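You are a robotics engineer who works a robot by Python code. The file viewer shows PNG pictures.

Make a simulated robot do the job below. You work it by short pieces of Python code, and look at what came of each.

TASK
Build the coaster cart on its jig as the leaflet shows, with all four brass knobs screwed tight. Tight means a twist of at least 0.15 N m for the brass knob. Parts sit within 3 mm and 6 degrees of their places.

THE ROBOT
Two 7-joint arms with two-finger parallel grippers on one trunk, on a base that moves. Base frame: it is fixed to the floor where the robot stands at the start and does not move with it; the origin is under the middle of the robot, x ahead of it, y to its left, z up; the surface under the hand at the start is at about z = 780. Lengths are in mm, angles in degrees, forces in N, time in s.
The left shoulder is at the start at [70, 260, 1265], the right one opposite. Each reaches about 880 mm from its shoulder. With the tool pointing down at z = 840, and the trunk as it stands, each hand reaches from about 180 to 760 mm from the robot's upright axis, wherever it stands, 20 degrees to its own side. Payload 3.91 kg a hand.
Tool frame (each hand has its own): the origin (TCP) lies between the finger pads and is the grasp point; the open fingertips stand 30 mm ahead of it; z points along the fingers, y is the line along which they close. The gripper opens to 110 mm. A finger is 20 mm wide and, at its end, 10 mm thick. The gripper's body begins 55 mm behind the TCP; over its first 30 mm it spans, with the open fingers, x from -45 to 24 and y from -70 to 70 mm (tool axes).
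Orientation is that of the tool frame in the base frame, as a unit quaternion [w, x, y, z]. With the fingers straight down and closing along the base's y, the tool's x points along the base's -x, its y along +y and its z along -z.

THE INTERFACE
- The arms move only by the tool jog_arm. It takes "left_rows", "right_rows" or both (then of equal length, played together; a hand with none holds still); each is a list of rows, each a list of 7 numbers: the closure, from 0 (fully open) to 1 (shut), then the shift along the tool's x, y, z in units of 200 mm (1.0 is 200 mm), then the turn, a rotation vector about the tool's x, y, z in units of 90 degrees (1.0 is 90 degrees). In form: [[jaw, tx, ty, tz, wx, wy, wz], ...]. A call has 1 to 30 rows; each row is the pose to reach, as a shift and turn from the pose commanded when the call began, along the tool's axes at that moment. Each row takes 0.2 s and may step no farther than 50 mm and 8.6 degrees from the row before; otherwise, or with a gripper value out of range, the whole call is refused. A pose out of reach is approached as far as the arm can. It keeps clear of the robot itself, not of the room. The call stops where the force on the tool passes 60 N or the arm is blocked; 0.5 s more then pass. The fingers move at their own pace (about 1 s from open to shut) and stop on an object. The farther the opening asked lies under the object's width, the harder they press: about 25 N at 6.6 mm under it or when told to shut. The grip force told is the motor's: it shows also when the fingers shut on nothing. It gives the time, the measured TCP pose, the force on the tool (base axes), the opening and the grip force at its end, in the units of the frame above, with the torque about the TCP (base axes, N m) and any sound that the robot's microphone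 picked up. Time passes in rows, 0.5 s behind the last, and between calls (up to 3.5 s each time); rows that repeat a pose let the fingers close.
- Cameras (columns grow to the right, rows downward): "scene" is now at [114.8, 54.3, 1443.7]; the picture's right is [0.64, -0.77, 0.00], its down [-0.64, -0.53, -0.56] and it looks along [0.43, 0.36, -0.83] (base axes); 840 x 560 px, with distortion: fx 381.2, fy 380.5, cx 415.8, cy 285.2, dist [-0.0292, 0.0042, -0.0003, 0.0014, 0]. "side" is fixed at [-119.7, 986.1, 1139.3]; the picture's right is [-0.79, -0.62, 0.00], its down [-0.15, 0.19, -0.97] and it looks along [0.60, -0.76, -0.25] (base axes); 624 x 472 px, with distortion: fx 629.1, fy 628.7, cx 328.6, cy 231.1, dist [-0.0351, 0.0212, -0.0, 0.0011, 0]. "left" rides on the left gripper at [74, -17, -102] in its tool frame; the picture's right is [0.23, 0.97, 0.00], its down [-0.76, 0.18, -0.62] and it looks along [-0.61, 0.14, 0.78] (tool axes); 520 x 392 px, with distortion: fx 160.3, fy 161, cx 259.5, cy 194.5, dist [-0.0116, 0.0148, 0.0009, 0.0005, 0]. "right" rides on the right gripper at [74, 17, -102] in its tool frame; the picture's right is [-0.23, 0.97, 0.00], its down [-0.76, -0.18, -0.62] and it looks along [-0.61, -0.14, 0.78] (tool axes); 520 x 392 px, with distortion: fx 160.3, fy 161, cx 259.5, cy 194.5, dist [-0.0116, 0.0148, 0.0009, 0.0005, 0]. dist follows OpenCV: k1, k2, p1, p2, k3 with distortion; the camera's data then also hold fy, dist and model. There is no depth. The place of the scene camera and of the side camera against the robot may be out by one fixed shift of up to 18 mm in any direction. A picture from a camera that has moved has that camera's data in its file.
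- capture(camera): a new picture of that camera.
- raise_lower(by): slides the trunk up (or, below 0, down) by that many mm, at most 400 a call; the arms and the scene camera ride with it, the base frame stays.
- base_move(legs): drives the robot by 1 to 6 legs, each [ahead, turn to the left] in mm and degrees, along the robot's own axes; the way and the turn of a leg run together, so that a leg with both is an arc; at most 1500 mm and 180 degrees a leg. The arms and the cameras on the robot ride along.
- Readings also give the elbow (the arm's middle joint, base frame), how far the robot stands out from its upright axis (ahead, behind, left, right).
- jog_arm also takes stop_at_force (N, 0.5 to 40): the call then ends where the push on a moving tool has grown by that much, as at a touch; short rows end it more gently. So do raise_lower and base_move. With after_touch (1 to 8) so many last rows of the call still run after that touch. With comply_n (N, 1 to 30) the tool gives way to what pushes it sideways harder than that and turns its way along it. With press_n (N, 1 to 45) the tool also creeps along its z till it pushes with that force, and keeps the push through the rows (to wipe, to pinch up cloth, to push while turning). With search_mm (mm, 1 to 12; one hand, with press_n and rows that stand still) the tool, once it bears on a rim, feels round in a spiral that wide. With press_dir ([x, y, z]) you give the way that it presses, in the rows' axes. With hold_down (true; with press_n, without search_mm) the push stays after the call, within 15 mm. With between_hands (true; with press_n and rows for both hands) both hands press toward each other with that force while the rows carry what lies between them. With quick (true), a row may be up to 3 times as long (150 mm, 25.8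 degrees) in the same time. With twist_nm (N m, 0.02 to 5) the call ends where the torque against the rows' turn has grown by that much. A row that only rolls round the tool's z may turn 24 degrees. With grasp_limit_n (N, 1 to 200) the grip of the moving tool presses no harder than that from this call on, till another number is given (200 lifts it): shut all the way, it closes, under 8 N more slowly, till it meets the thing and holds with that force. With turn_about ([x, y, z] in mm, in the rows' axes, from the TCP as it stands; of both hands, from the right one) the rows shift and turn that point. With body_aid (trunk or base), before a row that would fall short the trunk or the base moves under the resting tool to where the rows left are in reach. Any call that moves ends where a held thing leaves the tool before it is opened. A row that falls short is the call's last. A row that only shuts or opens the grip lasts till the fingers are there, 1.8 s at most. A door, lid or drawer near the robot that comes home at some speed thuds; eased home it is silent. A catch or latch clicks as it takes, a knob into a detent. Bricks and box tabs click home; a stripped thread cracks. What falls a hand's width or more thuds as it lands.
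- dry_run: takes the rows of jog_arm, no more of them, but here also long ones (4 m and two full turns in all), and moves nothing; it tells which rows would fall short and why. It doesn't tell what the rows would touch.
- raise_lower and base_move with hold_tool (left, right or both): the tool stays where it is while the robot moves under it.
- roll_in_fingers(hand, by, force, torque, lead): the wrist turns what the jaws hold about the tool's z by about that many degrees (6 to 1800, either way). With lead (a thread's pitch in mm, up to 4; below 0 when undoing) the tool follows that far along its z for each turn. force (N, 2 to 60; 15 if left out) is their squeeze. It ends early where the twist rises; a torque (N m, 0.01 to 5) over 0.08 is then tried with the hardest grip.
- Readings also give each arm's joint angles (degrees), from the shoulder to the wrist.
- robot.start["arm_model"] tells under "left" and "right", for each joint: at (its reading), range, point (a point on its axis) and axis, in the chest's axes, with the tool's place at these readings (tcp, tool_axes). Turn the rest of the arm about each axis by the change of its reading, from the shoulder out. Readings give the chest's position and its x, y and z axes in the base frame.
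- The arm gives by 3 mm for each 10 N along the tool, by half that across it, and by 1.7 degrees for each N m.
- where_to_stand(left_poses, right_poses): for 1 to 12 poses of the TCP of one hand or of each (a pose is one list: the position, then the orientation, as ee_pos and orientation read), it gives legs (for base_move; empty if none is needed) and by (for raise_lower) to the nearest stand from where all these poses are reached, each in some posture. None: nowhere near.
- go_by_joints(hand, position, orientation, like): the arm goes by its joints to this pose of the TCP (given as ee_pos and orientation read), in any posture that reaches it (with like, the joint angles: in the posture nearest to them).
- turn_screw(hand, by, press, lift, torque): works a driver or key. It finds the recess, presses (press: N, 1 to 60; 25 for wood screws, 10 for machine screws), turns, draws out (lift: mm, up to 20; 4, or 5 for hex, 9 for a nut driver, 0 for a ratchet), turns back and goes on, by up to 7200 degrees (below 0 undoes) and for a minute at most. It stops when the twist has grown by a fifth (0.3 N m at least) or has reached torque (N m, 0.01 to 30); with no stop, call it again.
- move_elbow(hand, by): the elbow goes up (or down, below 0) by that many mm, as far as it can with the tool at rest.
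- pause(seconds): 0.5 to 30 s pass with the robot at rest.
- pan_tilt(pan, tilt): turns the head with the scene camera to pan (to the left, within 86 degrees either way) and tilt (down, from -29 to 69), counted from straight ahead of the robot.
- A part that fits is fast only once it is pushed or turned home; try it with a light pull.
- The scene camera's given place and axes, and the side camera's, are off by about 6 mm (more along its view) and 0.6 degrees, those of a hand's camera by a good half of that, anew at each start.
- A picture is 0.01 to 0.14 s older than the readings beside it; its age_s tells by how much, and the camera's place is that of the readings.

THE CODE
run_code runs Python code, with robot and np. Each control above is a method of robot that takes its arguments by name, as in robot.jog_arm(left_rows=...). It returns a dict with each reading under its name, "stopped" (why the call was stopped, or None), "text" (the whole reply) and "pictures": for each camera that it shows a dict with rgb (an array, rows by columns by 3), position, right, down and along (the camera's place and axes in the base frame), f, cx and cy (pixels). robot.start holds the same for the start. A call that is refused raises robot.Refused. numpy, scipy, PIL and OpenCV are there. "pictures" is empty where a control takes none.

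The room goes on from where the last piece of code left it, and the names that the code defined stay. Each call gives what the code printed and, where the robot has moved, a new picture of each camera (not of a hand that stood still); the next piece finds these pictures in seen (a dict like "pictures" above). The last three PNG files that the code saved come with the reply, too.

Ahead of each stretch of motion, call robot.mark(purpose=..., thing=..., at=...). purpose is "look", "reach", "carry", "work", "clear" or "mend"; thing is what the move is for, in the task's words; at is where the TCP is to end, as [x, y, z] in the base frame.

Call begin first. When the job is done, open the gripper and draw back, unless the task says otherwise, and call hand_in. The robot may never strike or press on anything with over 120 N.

Request:
begin()

```text
The code runs in /workdir/runs/start0.
clock: 0.0
left_ee_pos: [348.2, 534.0, 1083.2]
left_orientation: [0.0, -0.001, 1.0, 0.0]
left_ft_force: [0.6, -0.4, -0.5]
left_wrist_torque: [0.01, 0.03, 0.0]
left_gripper_width: 109.9
left_grasp_force: 0.0
left_joint angles: [-11.2, 125.0, -9.1, 121.6, -53.4, 18.2, 128.3]
left_elbow: [141.5, 574.8, 1467.8]
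right_ee_pos: [451.9, 64.3, 1099.7]
right_orientation: [0.0, 0.001, 1.0, -0.001]
right_ft_force: [-0.5, -0.5, -0.5]
right_wrist_torque: [-0.01, 0.01, 0.01]
right_gripper_width: 109.9
right_grasp_force: 0.0
right_joint angles: [113.1, -8.8, -100.8, 90.6, -75.2, 22.6, -169.8]
right_elbow: [410.3, -169.3, 1401.8]
trunk travel left (down, up): [-775.0, 165.0]
robot x, y, heading: [-0.8, 0.1, -0.3]
stands out: [498.0, 284.0, 654.0, 325.0]
chest position: [0.5, -0.1, 1265.2]
chest axes: [[1.0, 0.0, -0.0001], [0.0, 1.0, -0.0003], [0.0001, 0.0003, 1.0]]
head pan, tilt: [39.8, 56.1]
at 0 s; pictures: scene, right, left, side
```

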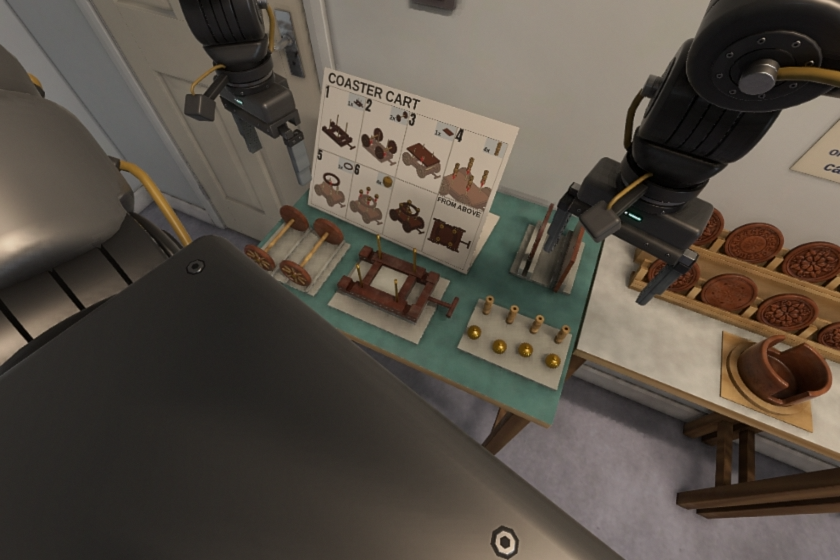

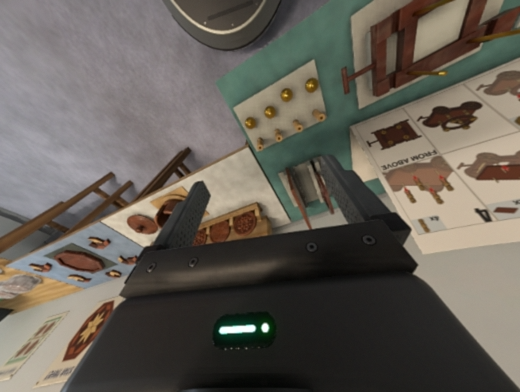

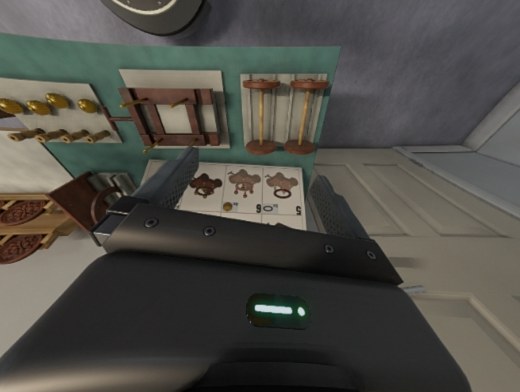

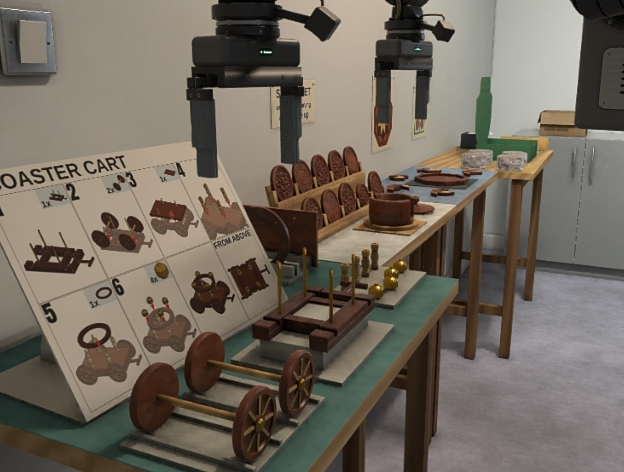

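```python
from PIL import Image
import cv2, os
print(os.getcwd())
S=robot.start
print(S.keys())
P=S['pictures']
for k,v in P.items():
    print(k,{a:(b if a!='rgb' else b.shape) for a,b in v.items()})
def crop(p,box,s,name):
    im=Image.fromarray(p['rgb']).crop(box)
    im=im.resize((int(im.width*s),int(im.height*s)),Image.LANCZOS)
    im.save(name)
crop(P['scene'],(300,55,530,285),5,'a.png')
crop(P['side'],(0,130,320,430),4,'b.png')
crop(P['scene'],(230,180,610,430),3.5,'c.png')
print(S['arm_model'])
```

```text
/workdir/runs/start0
dict_keys(['stopped', 'text', 'clock', 'left_ee_pos', 'left_orientation', 'left_ft_force', 'left_wrist_torque', 'left_gripper_width', 'left_grasp_force', 'left_joint angles', 'left_elbow', 'right_ee_pos', 'right_orientation', 'right_ft_force', 'right_wrist_torque', 'right_gripper_width', 'right_grasp_force', 'right_joint angles', 'right_elbow', 'trunk travel left (down, up)', 'robot x, y, heading', 'stands out', 'chest position', 'chest axes', 'head pan, tilt', 'pictures', 'arm_model'])
scene {'position': array([ 114.8,   54.3, 1443.7]), 'right': array([ 6.402e-01, -7.682e-01,  1.000e-04]), 'down': array([-0.6381, -0.5318, -0.5568]), 'along': array([ 0.4279,  0.3564, -0.8306]), 'f': 381.2, 'cx': 415.8, 'cy': 285.2, 'fy': 380.5, 'dist': array([-0.0292,  0.0042, -0.0003,  0.0014,  0.    ]), 'model': 'radial', 'age_s': 0.025, 'rgb': (560, 840, 3)}
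right {'position': array([ 377.9,   79. , 1201.9]), 'right': array([ 2.281e-01,  9.736e-01, -8.000e-04]), 'down': array([ 0.7615, -0.1779,  0.6232]), 'along': array([ 0.6066, -0.1427, -0.782 ]), 'f': 160.3, 'cx': 259.5, 'cy': 194.5, 'fy': 161.0, 'dist': array([-0.0116,  0.0148,  0.0009,  0.0005,  0.    ]), 'model': 'radial', 'age_s': 0.026, 'rgb': (392, 520, 3)}
left {'position': array([ 275.3,  515.7, 1184.3]), 'right': array([-2.257e-01,  9.742e-01, -1.000e-04]), 'down': array([0.7617, 0.1764, 0.6236]), 'along': array([ 0.6074,  0.1407, -0.7818]), 'f': 160.3, 'cx': 259.5, 'cy': 194.5, 'fy': 161.0, 'dist': array([-0.0116,  0.0148,  0.0009,  0.0005,  0.    ]), 'model': 'radial', 'age_s': 0.02, 'rgb': (392, 520, 3)}
side {'position': array([-119.7,  986.1, 1139.3]), 'right': array([-0.7874, -0.6164,  0.    ]), 'down': array([-0.1523,  0.1945, -0.969 ]), 'along': array([ 0.5973, -0.763 , -0.247 ]), 'f': 629.1, 'cx': 328.6, 'cy': 231.1, 'fy': 628.7, 'dist': array([-0.0351,  0.0212, -0.    ,  0.0011,  0.    ]), 'model': 'radial', 'age_s': 0.064, 'rgb': (472, 624, 3)}
{'left': {'at': [-11.16, 124.98, -9.11, 121.62, -53.42, 18.18, 128.34], 'range': [[-66.0, 170.0], [-23.0, 147.0], [-147.0, 147.0], [2.0, 144.0], [-84.0, 84.0], [-115.0, 115.0], [-172.0, 172.0]], 'point': [[69.8, 187.4, 0.1], [69.8, 259.8, 0.2], [82.4, 352.8, 64.0], [141.1, 572.6, 203.2], [332.3, 514.0, 81.5], [347.3, 533.0, 7.9], [347.3, 533.0, -47.1]], 'axis': [[0.0, -1.0, -0.0003], [0.9811, 0.0001, -0.1935], [-0.1109, -0.8192, -0.5627], [-0.3119, 0.5663, -0.7629], [-0.5892, -0.7452, -0.3123], [-0.7844, 0.6202, 0.0], [-0.0002, -0.0003, 1.0]], 'slides': [False, False, False, False, False, False, False], 'tcp': [347.3, 533.0, -182.1], 'tool_axes': [[-1.0, -0.0001, -0.0002], [-0.0001, 1.0, 0.0003], [0.0002, 0.0003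, -1.0]]}, 'right': {'at': [113.08, -8.85, -100.85, 90.57, -75.16, 22.65, -169.8], 'range': [[-66.0, 170.0], [-23.0, 147.0], [-147.0, 147.0], [2.0, 144.0], [-84.0, 84.0], [-115.0, 115.0], [-172.0, 172.0]], 'point': [[69.8, -188.1, 0.0], [69.8, -260.5, 0.0], [173.0, -243.1, 44.0], [411.7, -172.3, 139.5], [422.7, 57.7, 96.7], [452.1, 63.0, 25.1], [452.1, 63.0, -29.9]], 'axis': [[0.0, -1.0, -0.0003], [0.3922, 0.0003, -0.9199], [0.9089, 0.1537, 0.3876], [-0.4118, 0.1857, 0.8921], [0.9082, 0.1634, 0.3853], [-0.1772, 0.9842, 0.0003], [0.0001, 0.0004, -1.0]], 'slides': [False, False, False, False, False, False, False], 'tcp': [452.1, 63.1, -164.9], 'tool_axes': [[-1.0, -0.0002, -0.0001], [-0.0002, 1.0, 0.0004], [0.0001, 0.0004, -1.0]]}}
at 0 s; pictures: a.png, b.png, c.png
```

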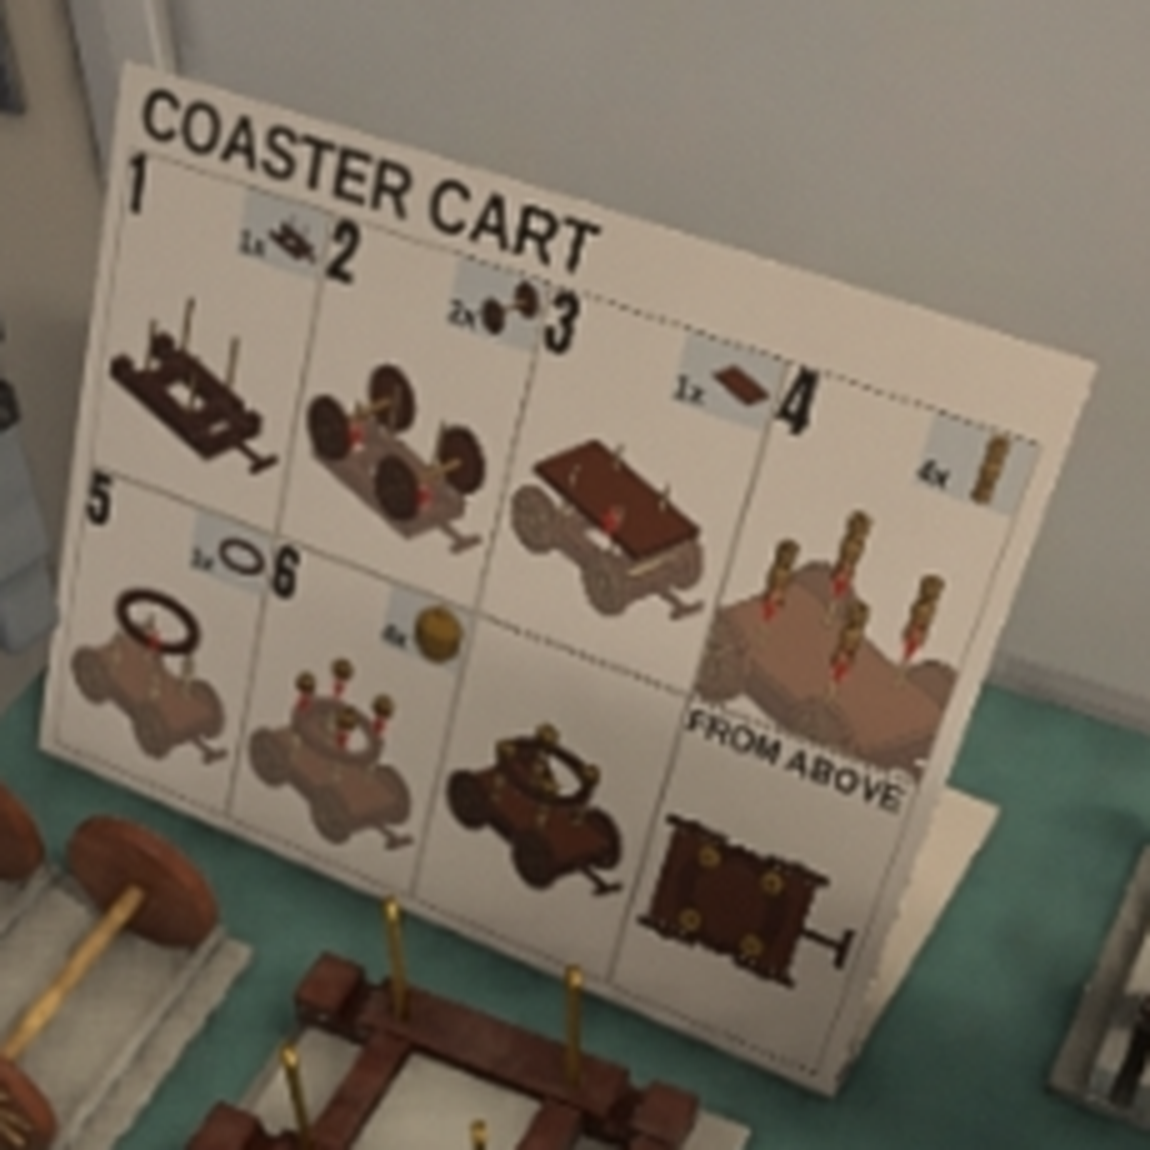

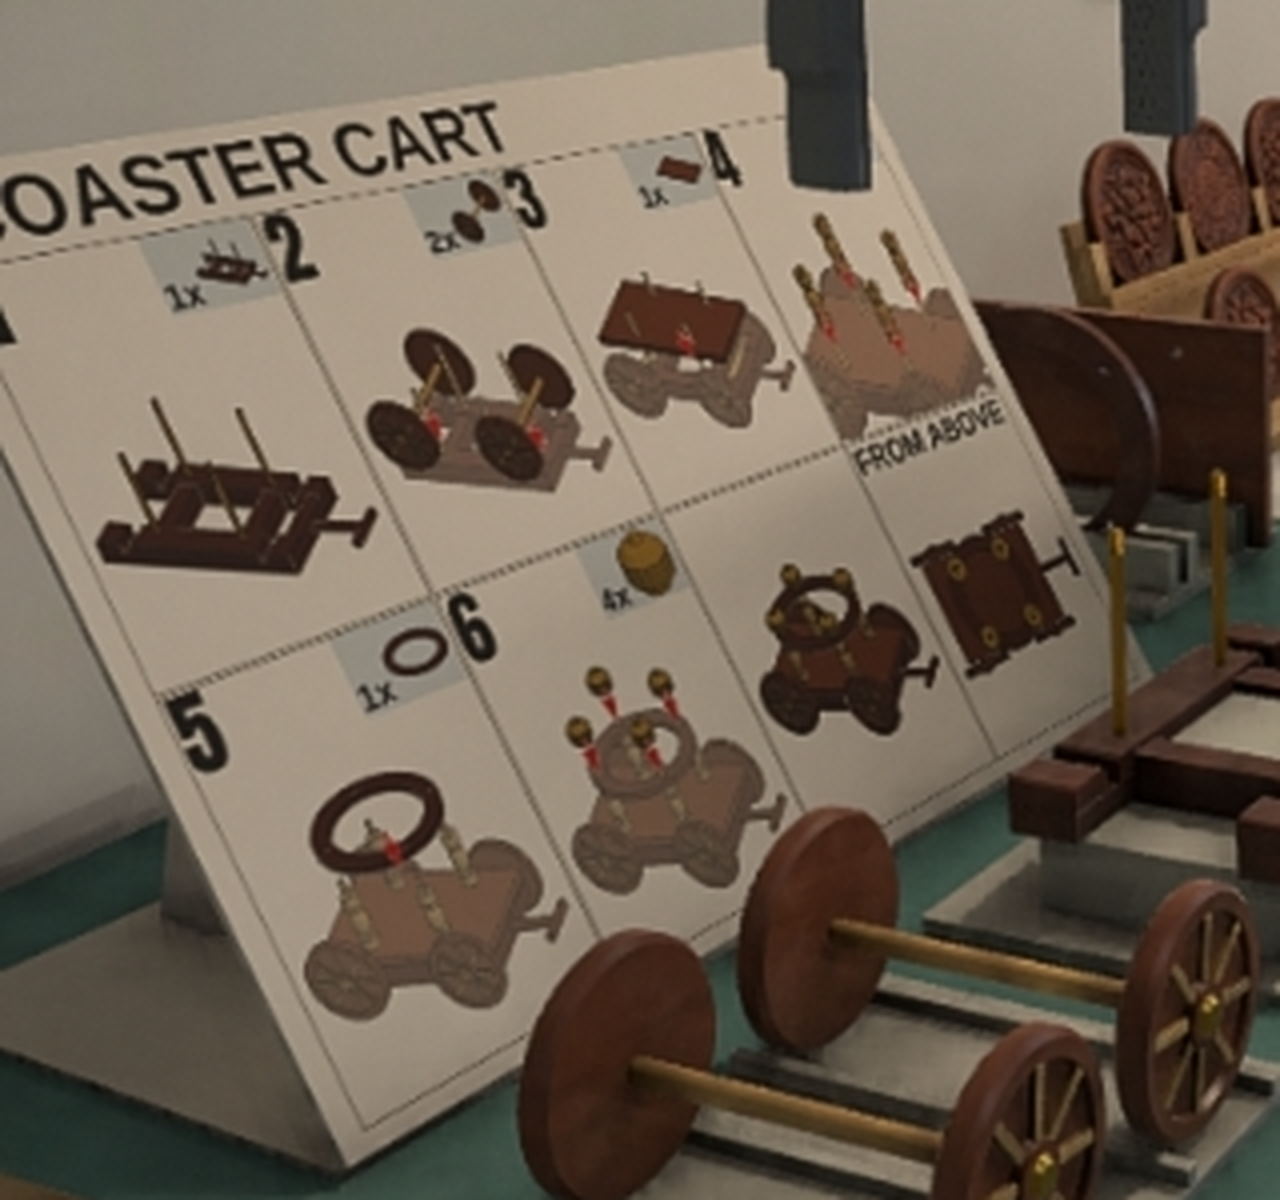

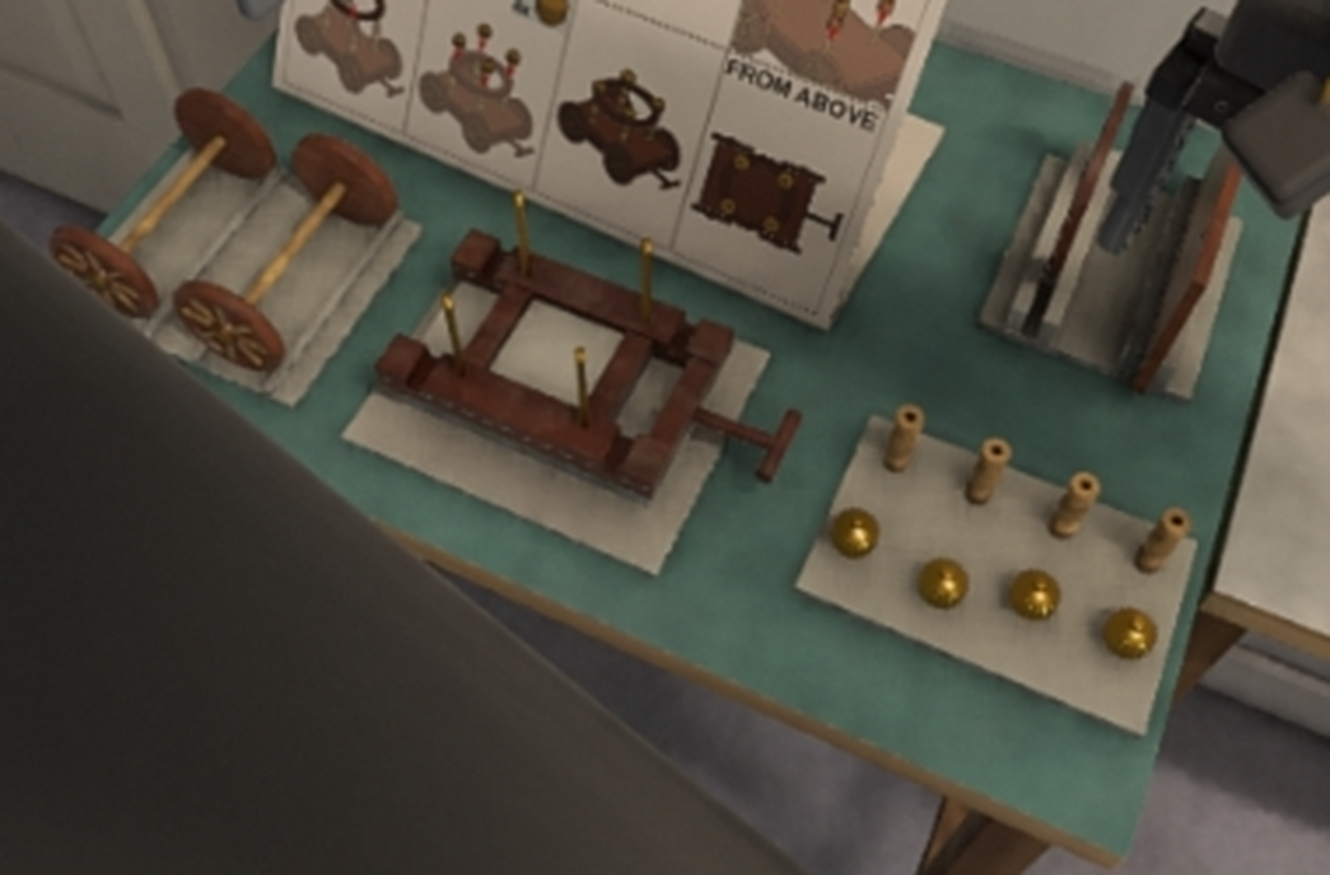

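```python
crop(P['side'],(220,190,460,400),5,'a.png')
crop(P['left'],(0,30,350,230),4,'b.png')
crop(P['right'],(210,0,520,260),4.2,'c.png')
```

```text
at 0 s; pictures: a.png, b.png, c.png
```

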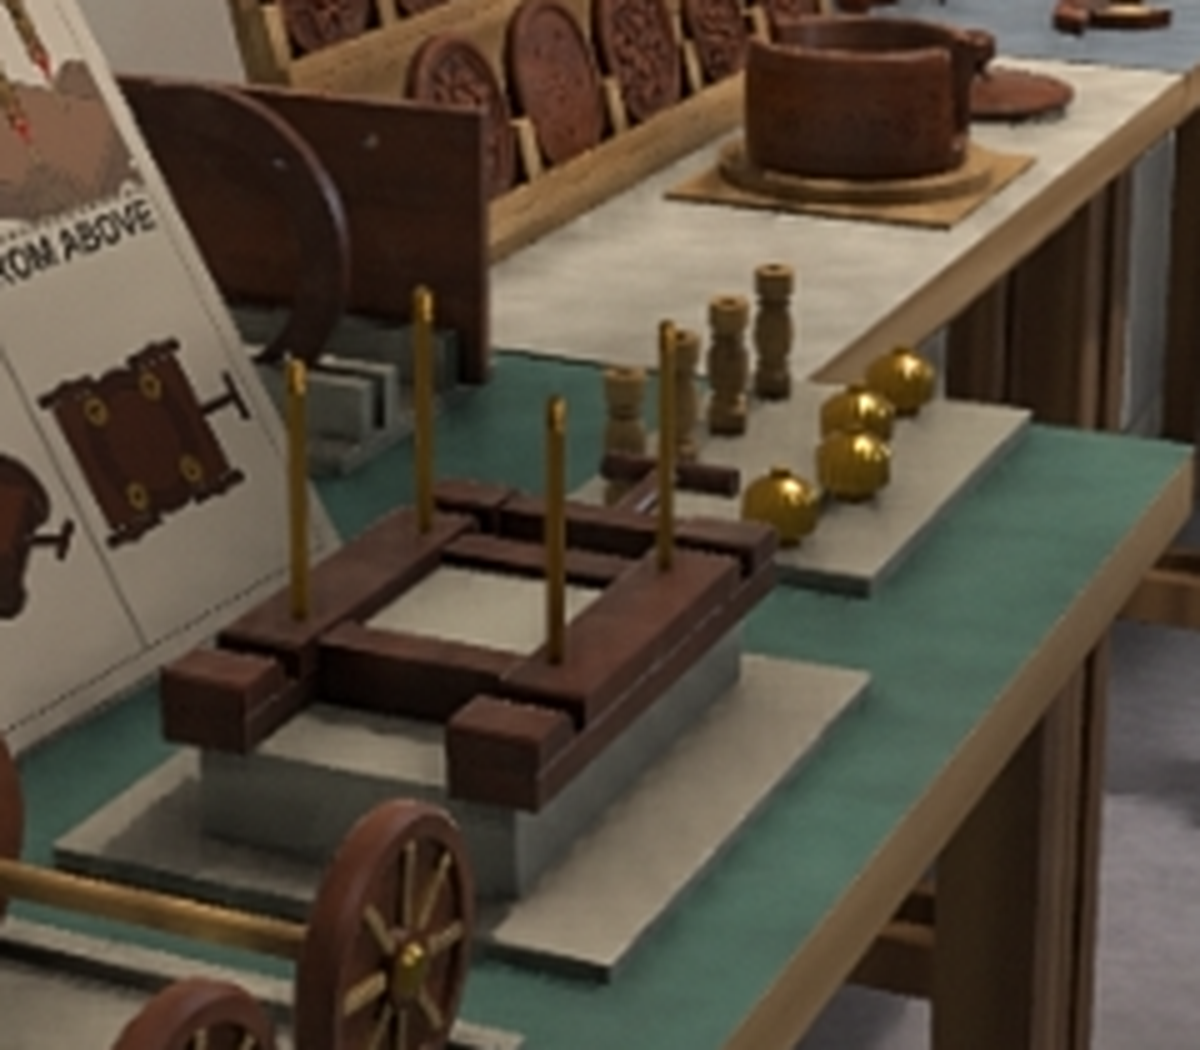

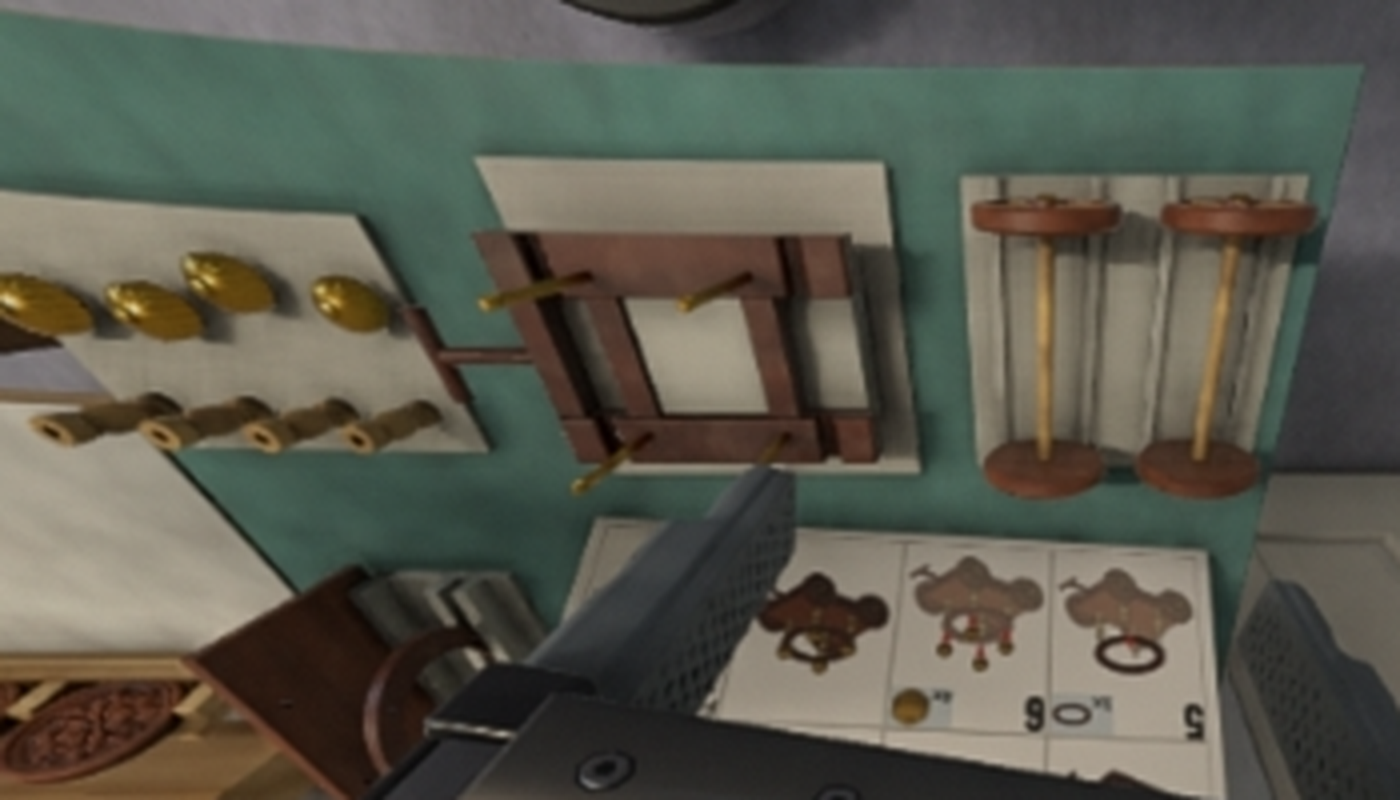

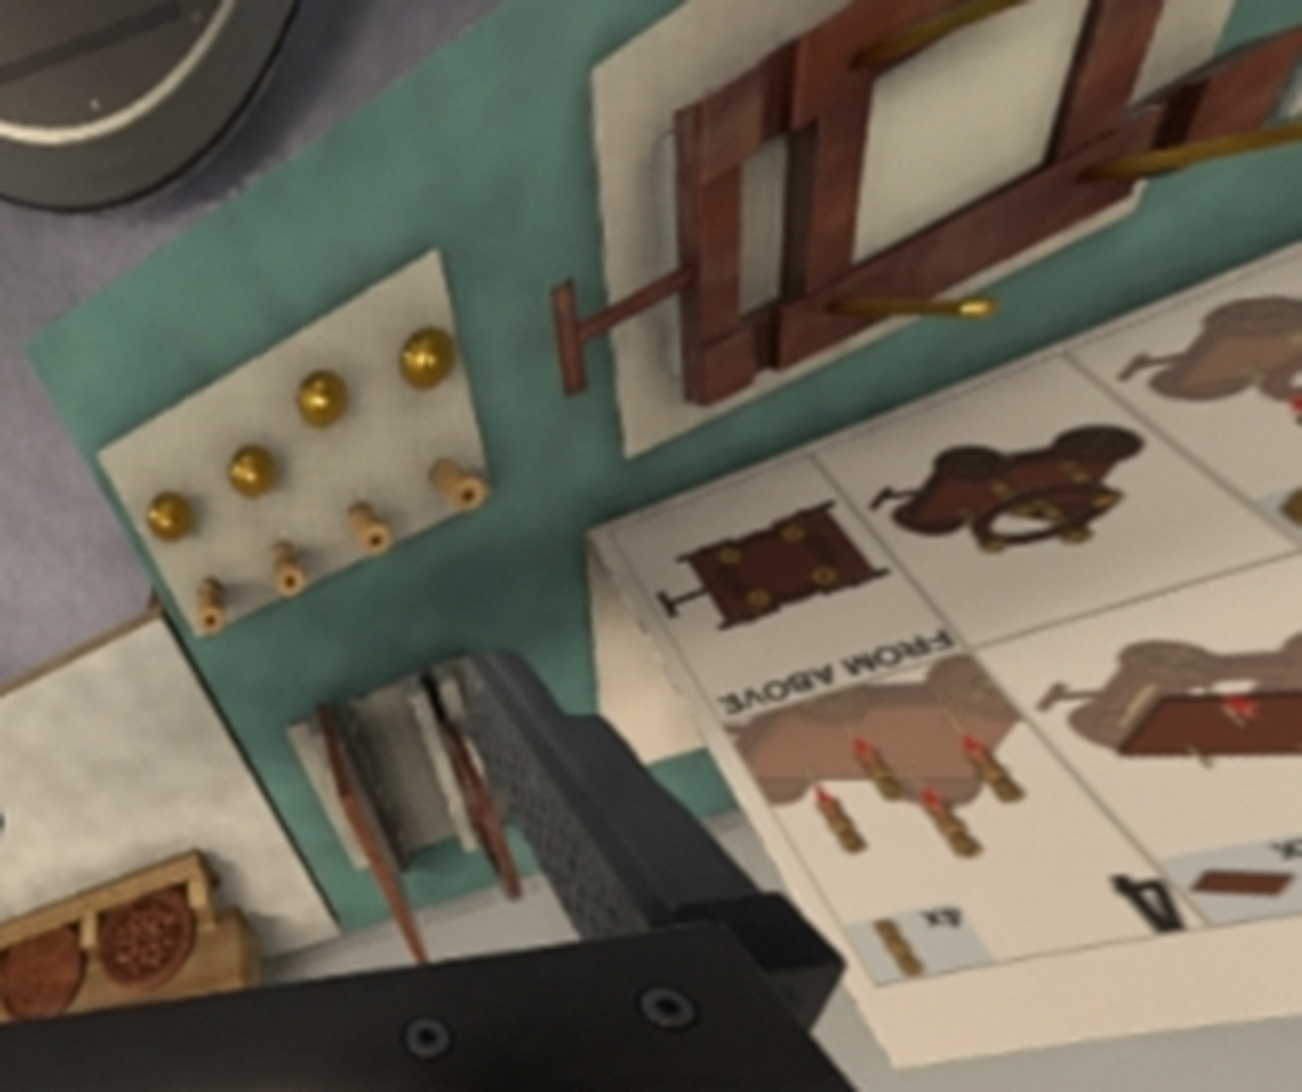

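```python
from scipy.spatial.transform import Rotation as Rot
from scipy.optimize import least_squares
from PIL import ImageDraw
import pickle
np.set_printoptions(precision=2,suppress=True,linewidth=160)
def camR(p):
    M=np.array([p['right'],p['down'],p['along']],float)
    U,_,Vt=np.linalg.svd(M); return U@Vt
def Kof(p): return np.array([[p['f'],0,p['cx']],[0,p['fy'],p['cy']],[0,0,1.]])
def proj(p,X):
    X=np.atleast_2d(np.array(X,float))
    c=(X-np.array(p['position']))@camR(p).T
    x=c[:,0]/c[:,2];y=c[:,1]/c[:,2]
    k1,k2,p1,p2,k3=p['dist'];r2=x*x+y*y
    d=1+k1*r2+k2*r2*r2+k3*r2**3
    xd=x*d+2*p1*x*y+p2*(r2+2*x*x); yd=y*d+p1*(r2+2*y*y)+2*p2*x*y
    return np.stack([p['f']*xd+p['cx'],p['fy']*yd+p['cy']],1)
def ray(p,uv):
    xd=(uv[0]-p['cx'])/p['f'];yd=(uv[1]-p['cy'])/p['fy']
    k1,k2,p1,p2,k3=p['dist']
    def f(v):
        x,y=v;r2=x*x+y*y;d=1+k1*r2+k2*r2*r2+k3*r2**3
        return [x*d+2*p1*x*y+p2*(r2+2*x*x)-xd,y*d+p1*(r2+2*y*y)+2*p2*x*y-yd]
    x,y=least_squares(f,[xd,yd]).x
    v=camR(p).T@np.array([x,y,1.]);return v/np.linalg.norm(v)
def onz(p,uv,z):
    d=ray(p,uv);o=np.array(p['position']);return o+d*(z-o[2])/d[2]
def onplane(p,uv,P0,n):
    d=ray(p,uv);o=np.array(p['position']);return o+d*np.dot(np.array(P0)-o,n)/np.dot(d,n)
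def tri(obs):
    A=np.zeros((3,3));b=np.zeros(3)
    for p,uv in obs:
        d=ray(p,uv);M=np.eye(3)-np.outer(d,d);A+=M;b+=M@np.array(p['position'])
    X=np.linalg.solve(A,b)
    return X,[np.round(proj(p,X)[0]-uv,1) for p,uv in obs]
def gcrop(p,box,s,name,step=10,pts=None,gain=1.0,lines=None,gamma=1.0):
    x0,y0,x1,y1=box
    a=p['rgb'].astype(np.float32)
    a=(np.clip(a*gain/255,0,1)**gamma*255).astype(np.uint8)
    im=Image.fromarray(a).crop(box).resize((int((x1-x0)*s),int((y1-y0)*s)),Image.BICUBIC)
    d=ImageDraw.Draw(im)
    T=lambda u,v:((u-x0+.5)*s,(v-y0+.5)*s)
    if step:
        for u in range(-(-x0//step)*step,x1,step):
            X=T(u,0)[0];d.line([(X,0),(X,8)],fill=(255,255,0));d.text((X+2,8),str(u),fill=(255,255,0))
            for v in range(-(-y0//step)*step,y1,step):
                Y=T(0,v)[1];d.ellipse([X-1,Y-1,X+1,Y+1],fill=(0,255,255))
        for v in range(-(-y0//step)*step,y1,step):
            Y=T(0,v)[1];d.line([(0,Y),(8,Y)],fill=(255,255,0));d.text((10,Y-5),str(v),fill=(255,255,0))
    if pts is not None:
        for u,v in proj(p,pts):
            X,Y=T(u,v);d.line([(X-5,Y),(X+5,Y)],fill=(255,0,255));d.line([(X,Y-5),(X,Y+5)],fill=(255,0,255))
    if lines is not None:
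        for L in lines:
            q=[T(u,v) for u,v in proj(p,L)];d.line(q,fill=(0,255,0))
    im.save(name);return im
gcrop(P['scene'],(320,225,470,350),8,'a.png')
gcrop(P['left'],(105,55,245,165),9,'b.png')
gcrop(P['side'],(225,235,405,395),7,'c.png')
```

```text
at 0 s; pictures: a.png, b.png, c.png
```

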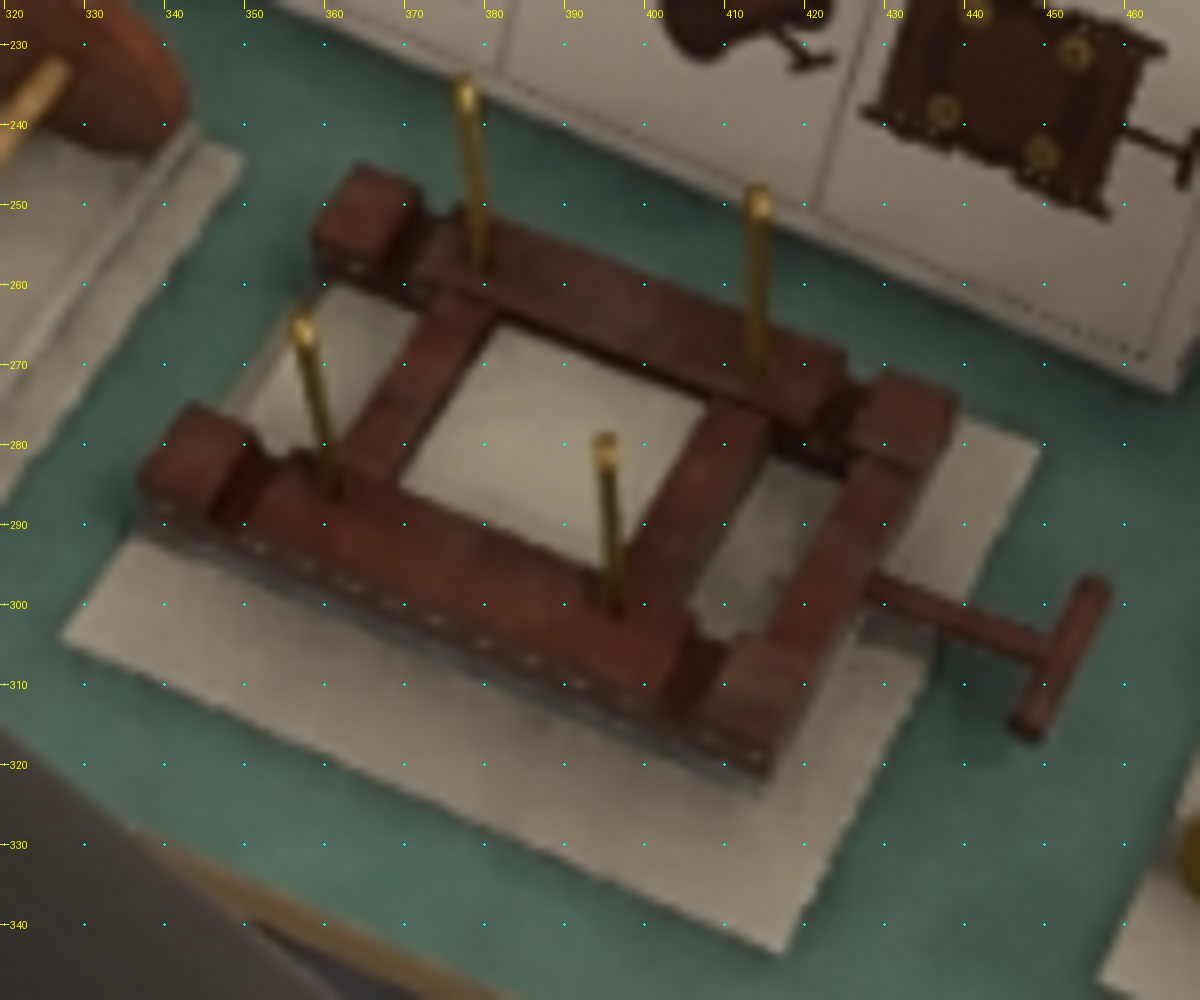

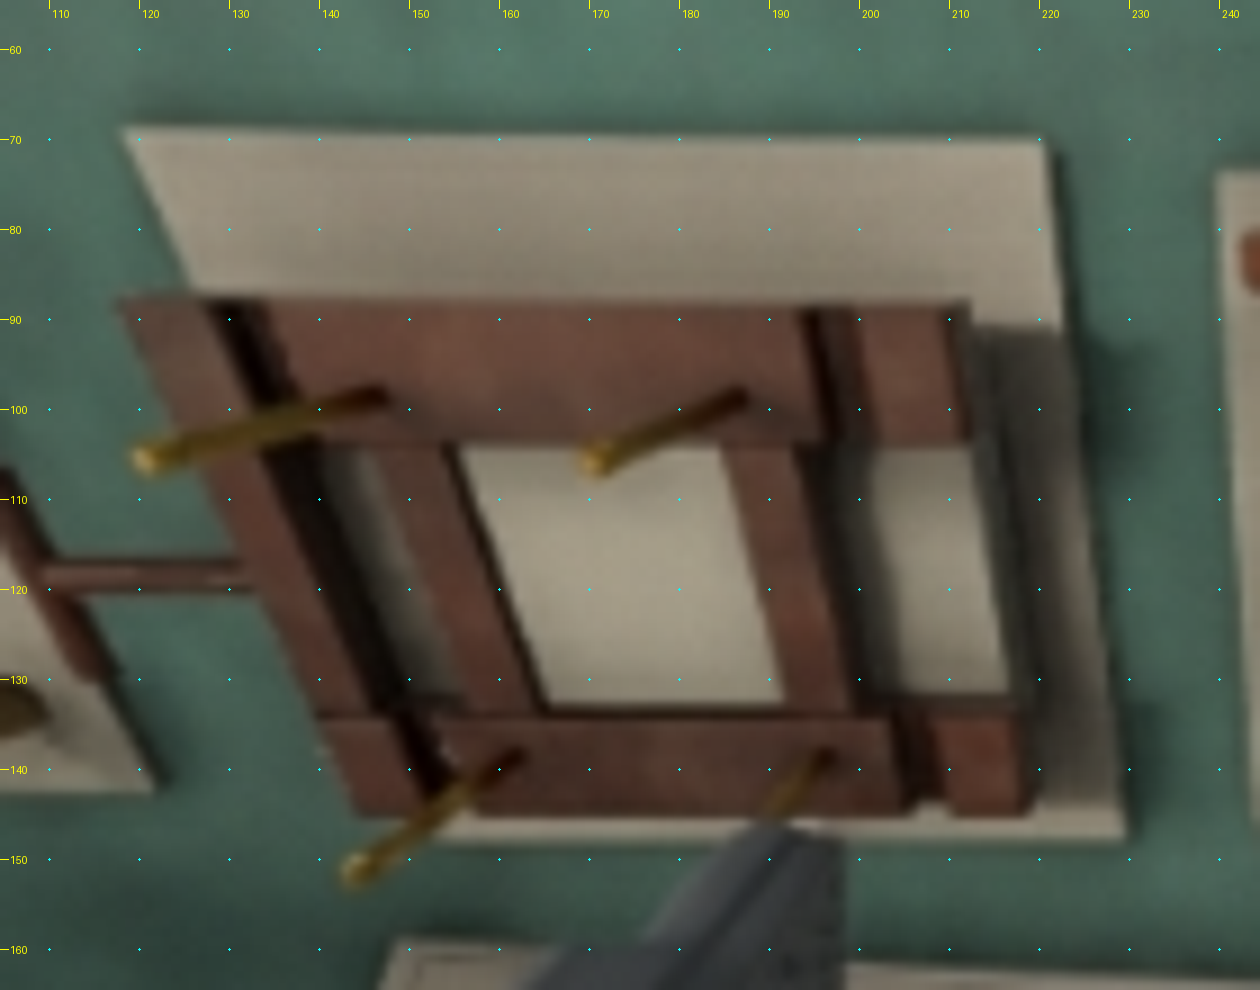

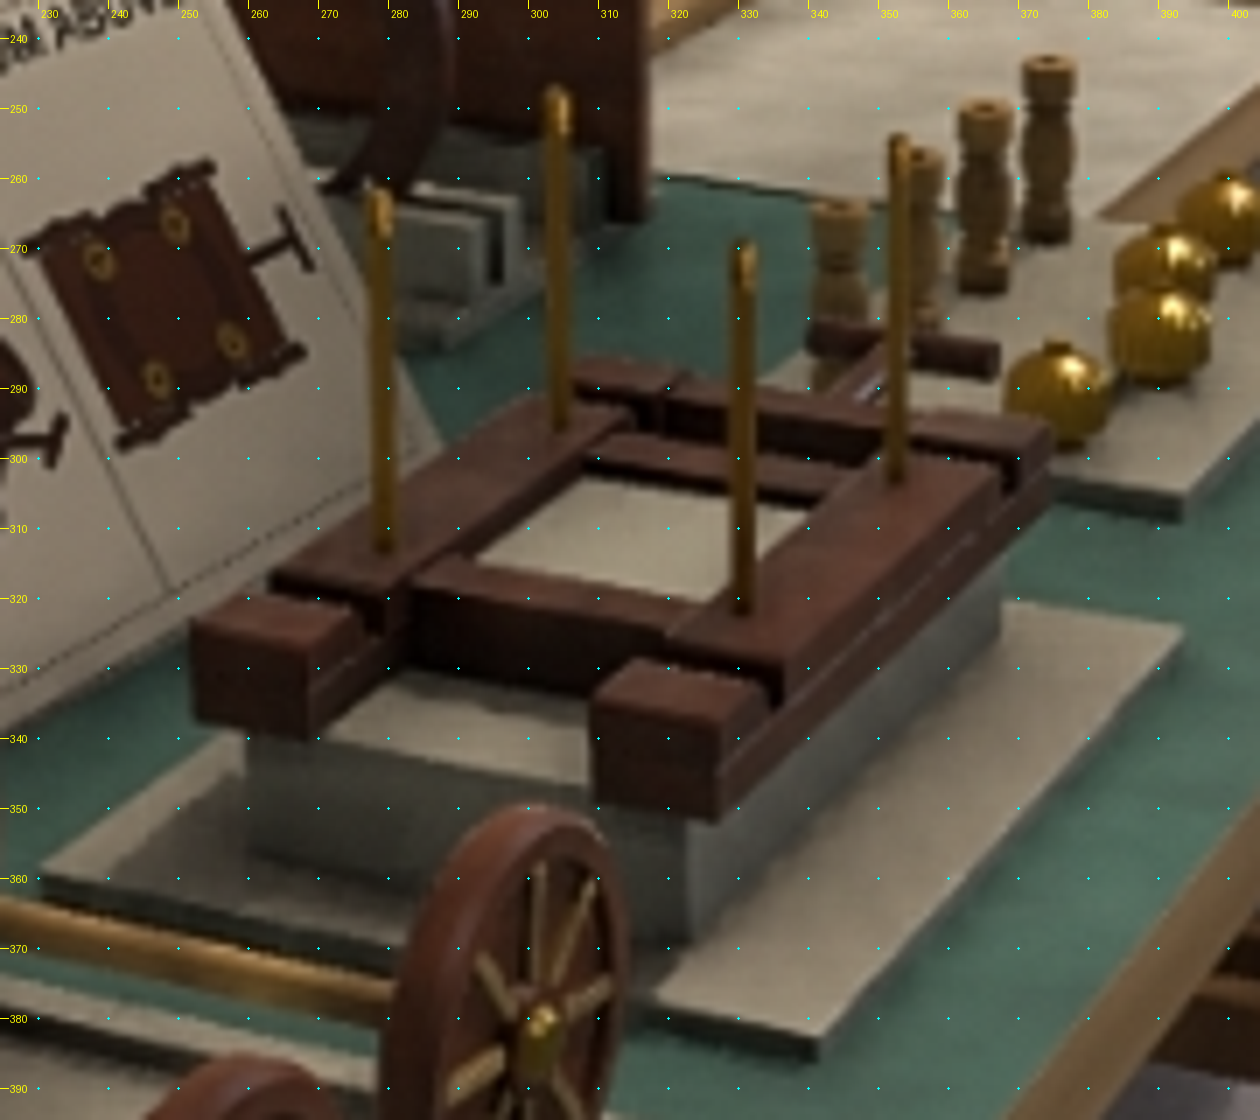

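```python
gcrop(P['scene'],(450,285,590,395),9,'a.png')
gcrop(P['right'],(225,0,460,160),5.5,'b.png')
gcrop(P['left'],(0,70,130,160),10,'c.png')
```

```text
at 0 s; pictures: a.png, b.png, c.png
```

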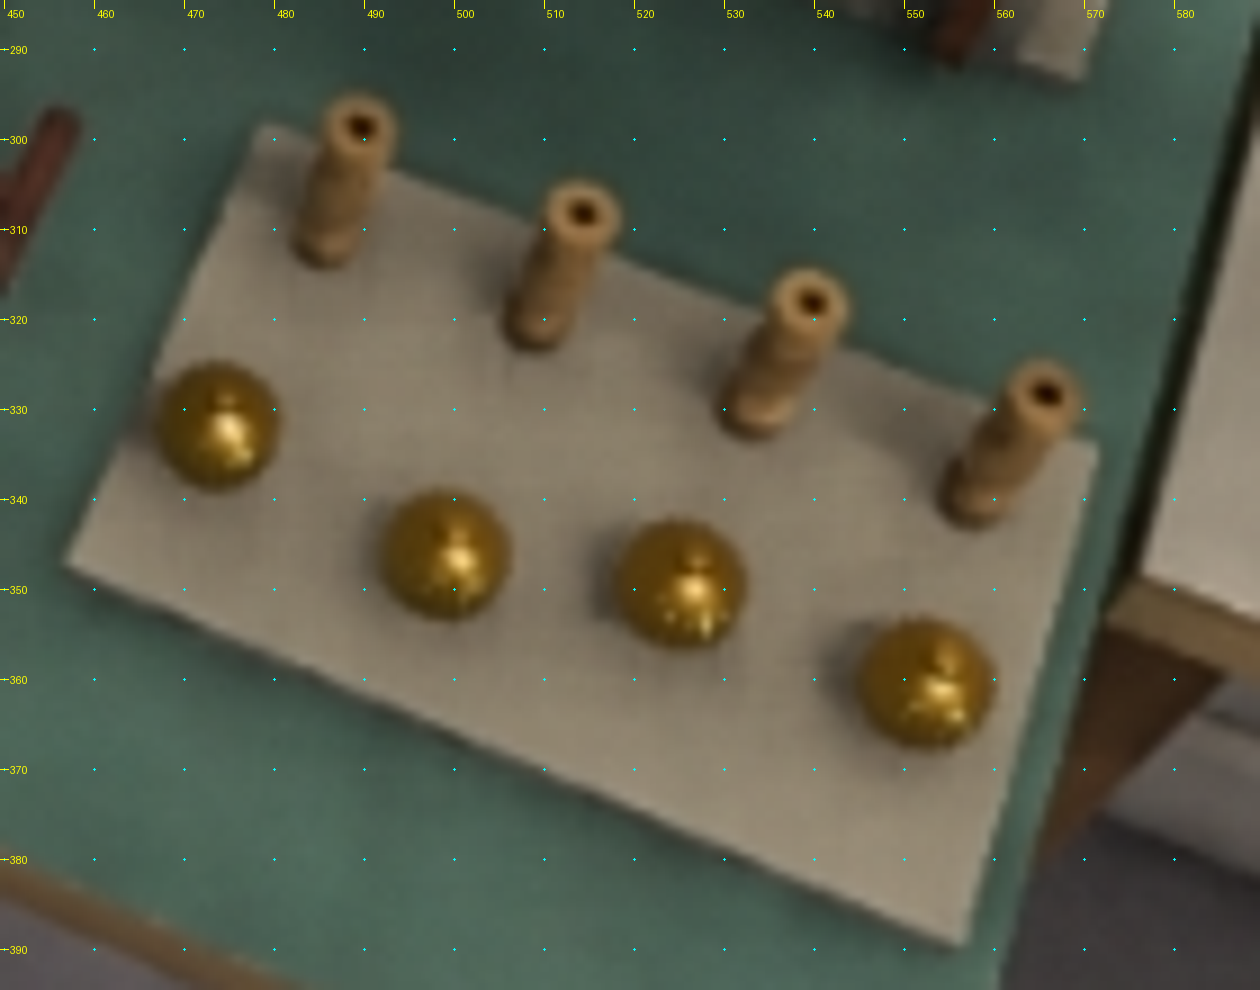

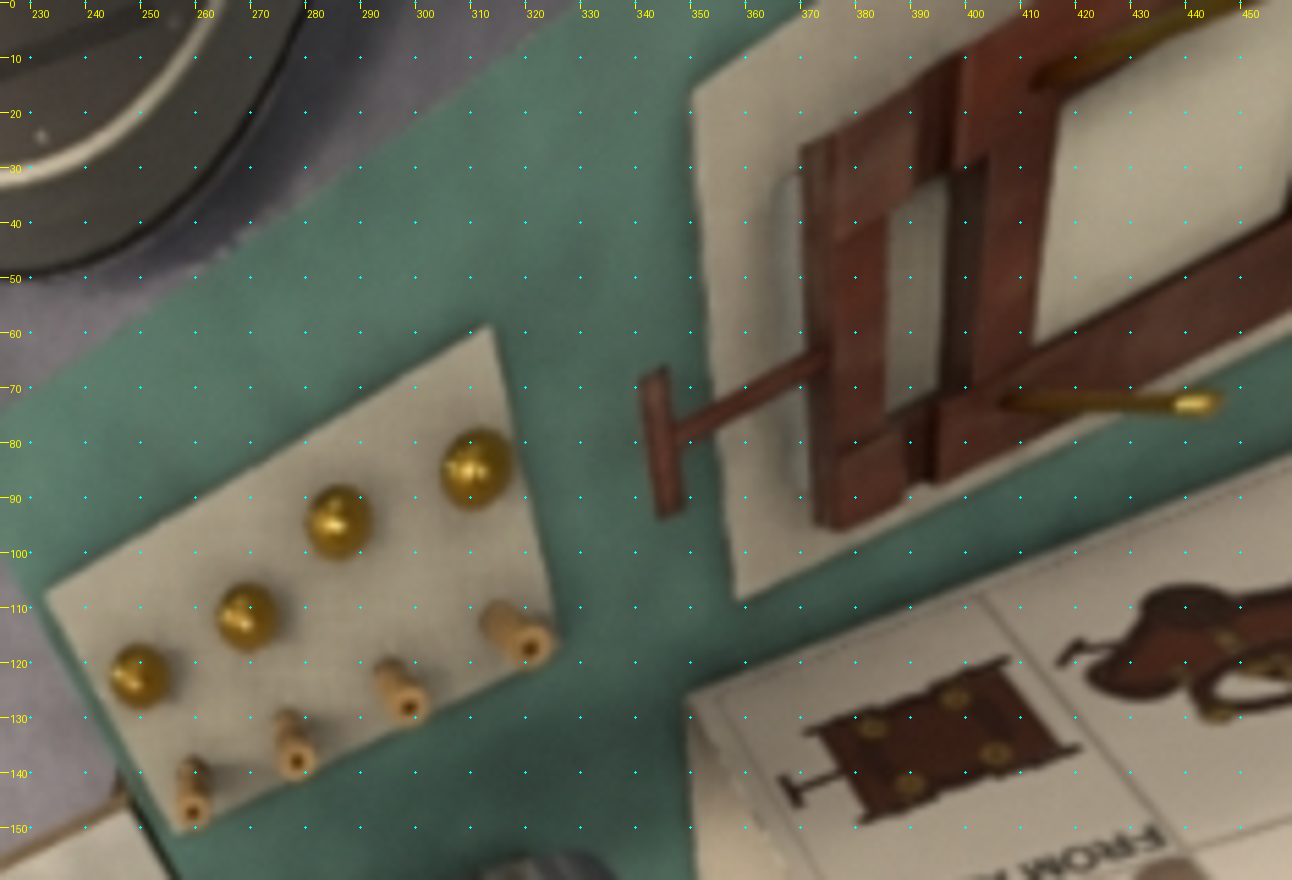

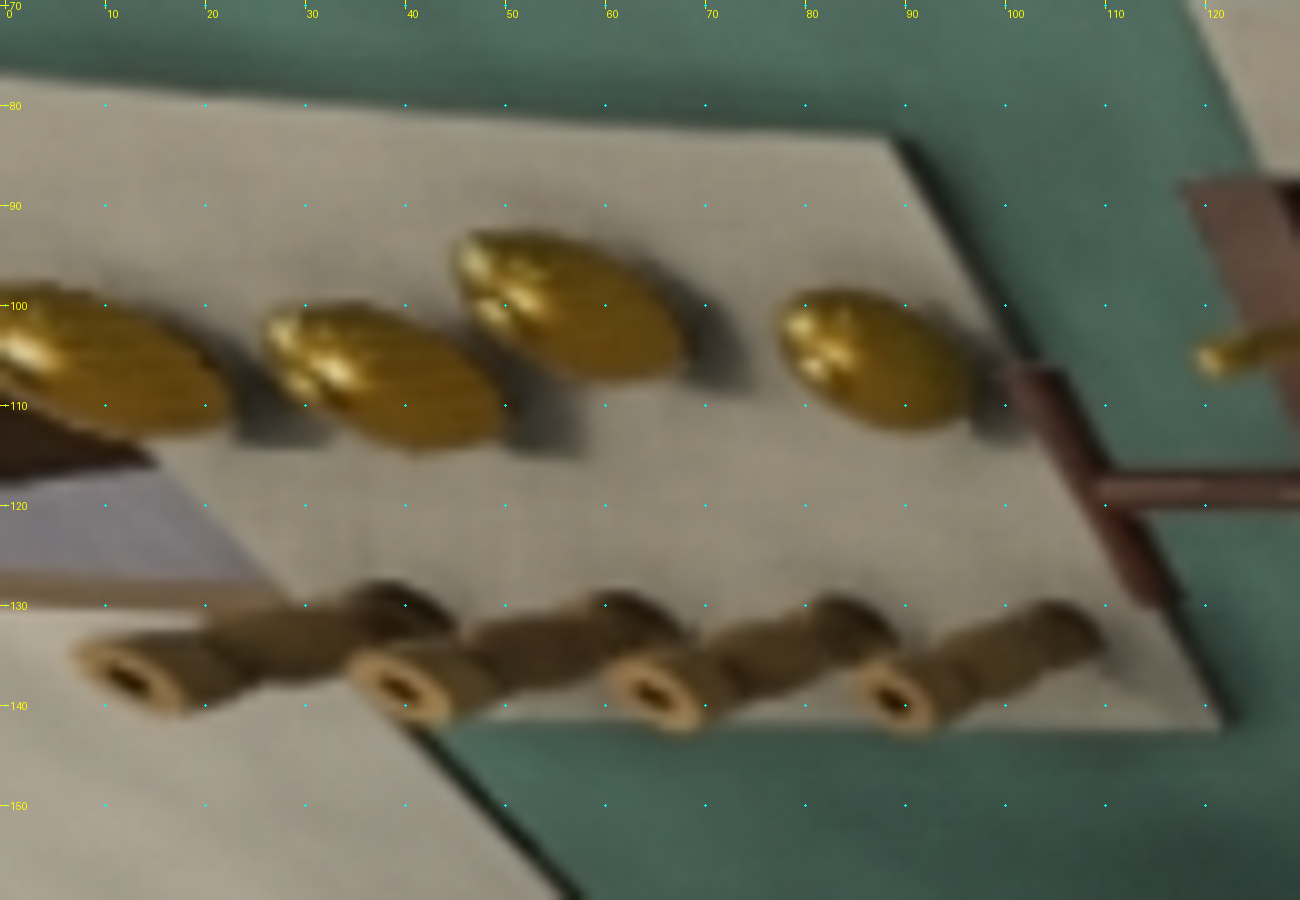

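```python
gcrop(P['scene'],(235,195,360,305),9,'a.png')
gcrop(P['left'],(230,40,350,165),9,'b.png')
gcrop(P['side'],(110,320,340,472),5.5,'c.png')
```

```text
at 0 s; pictures: a.png, b.png, c.png
```

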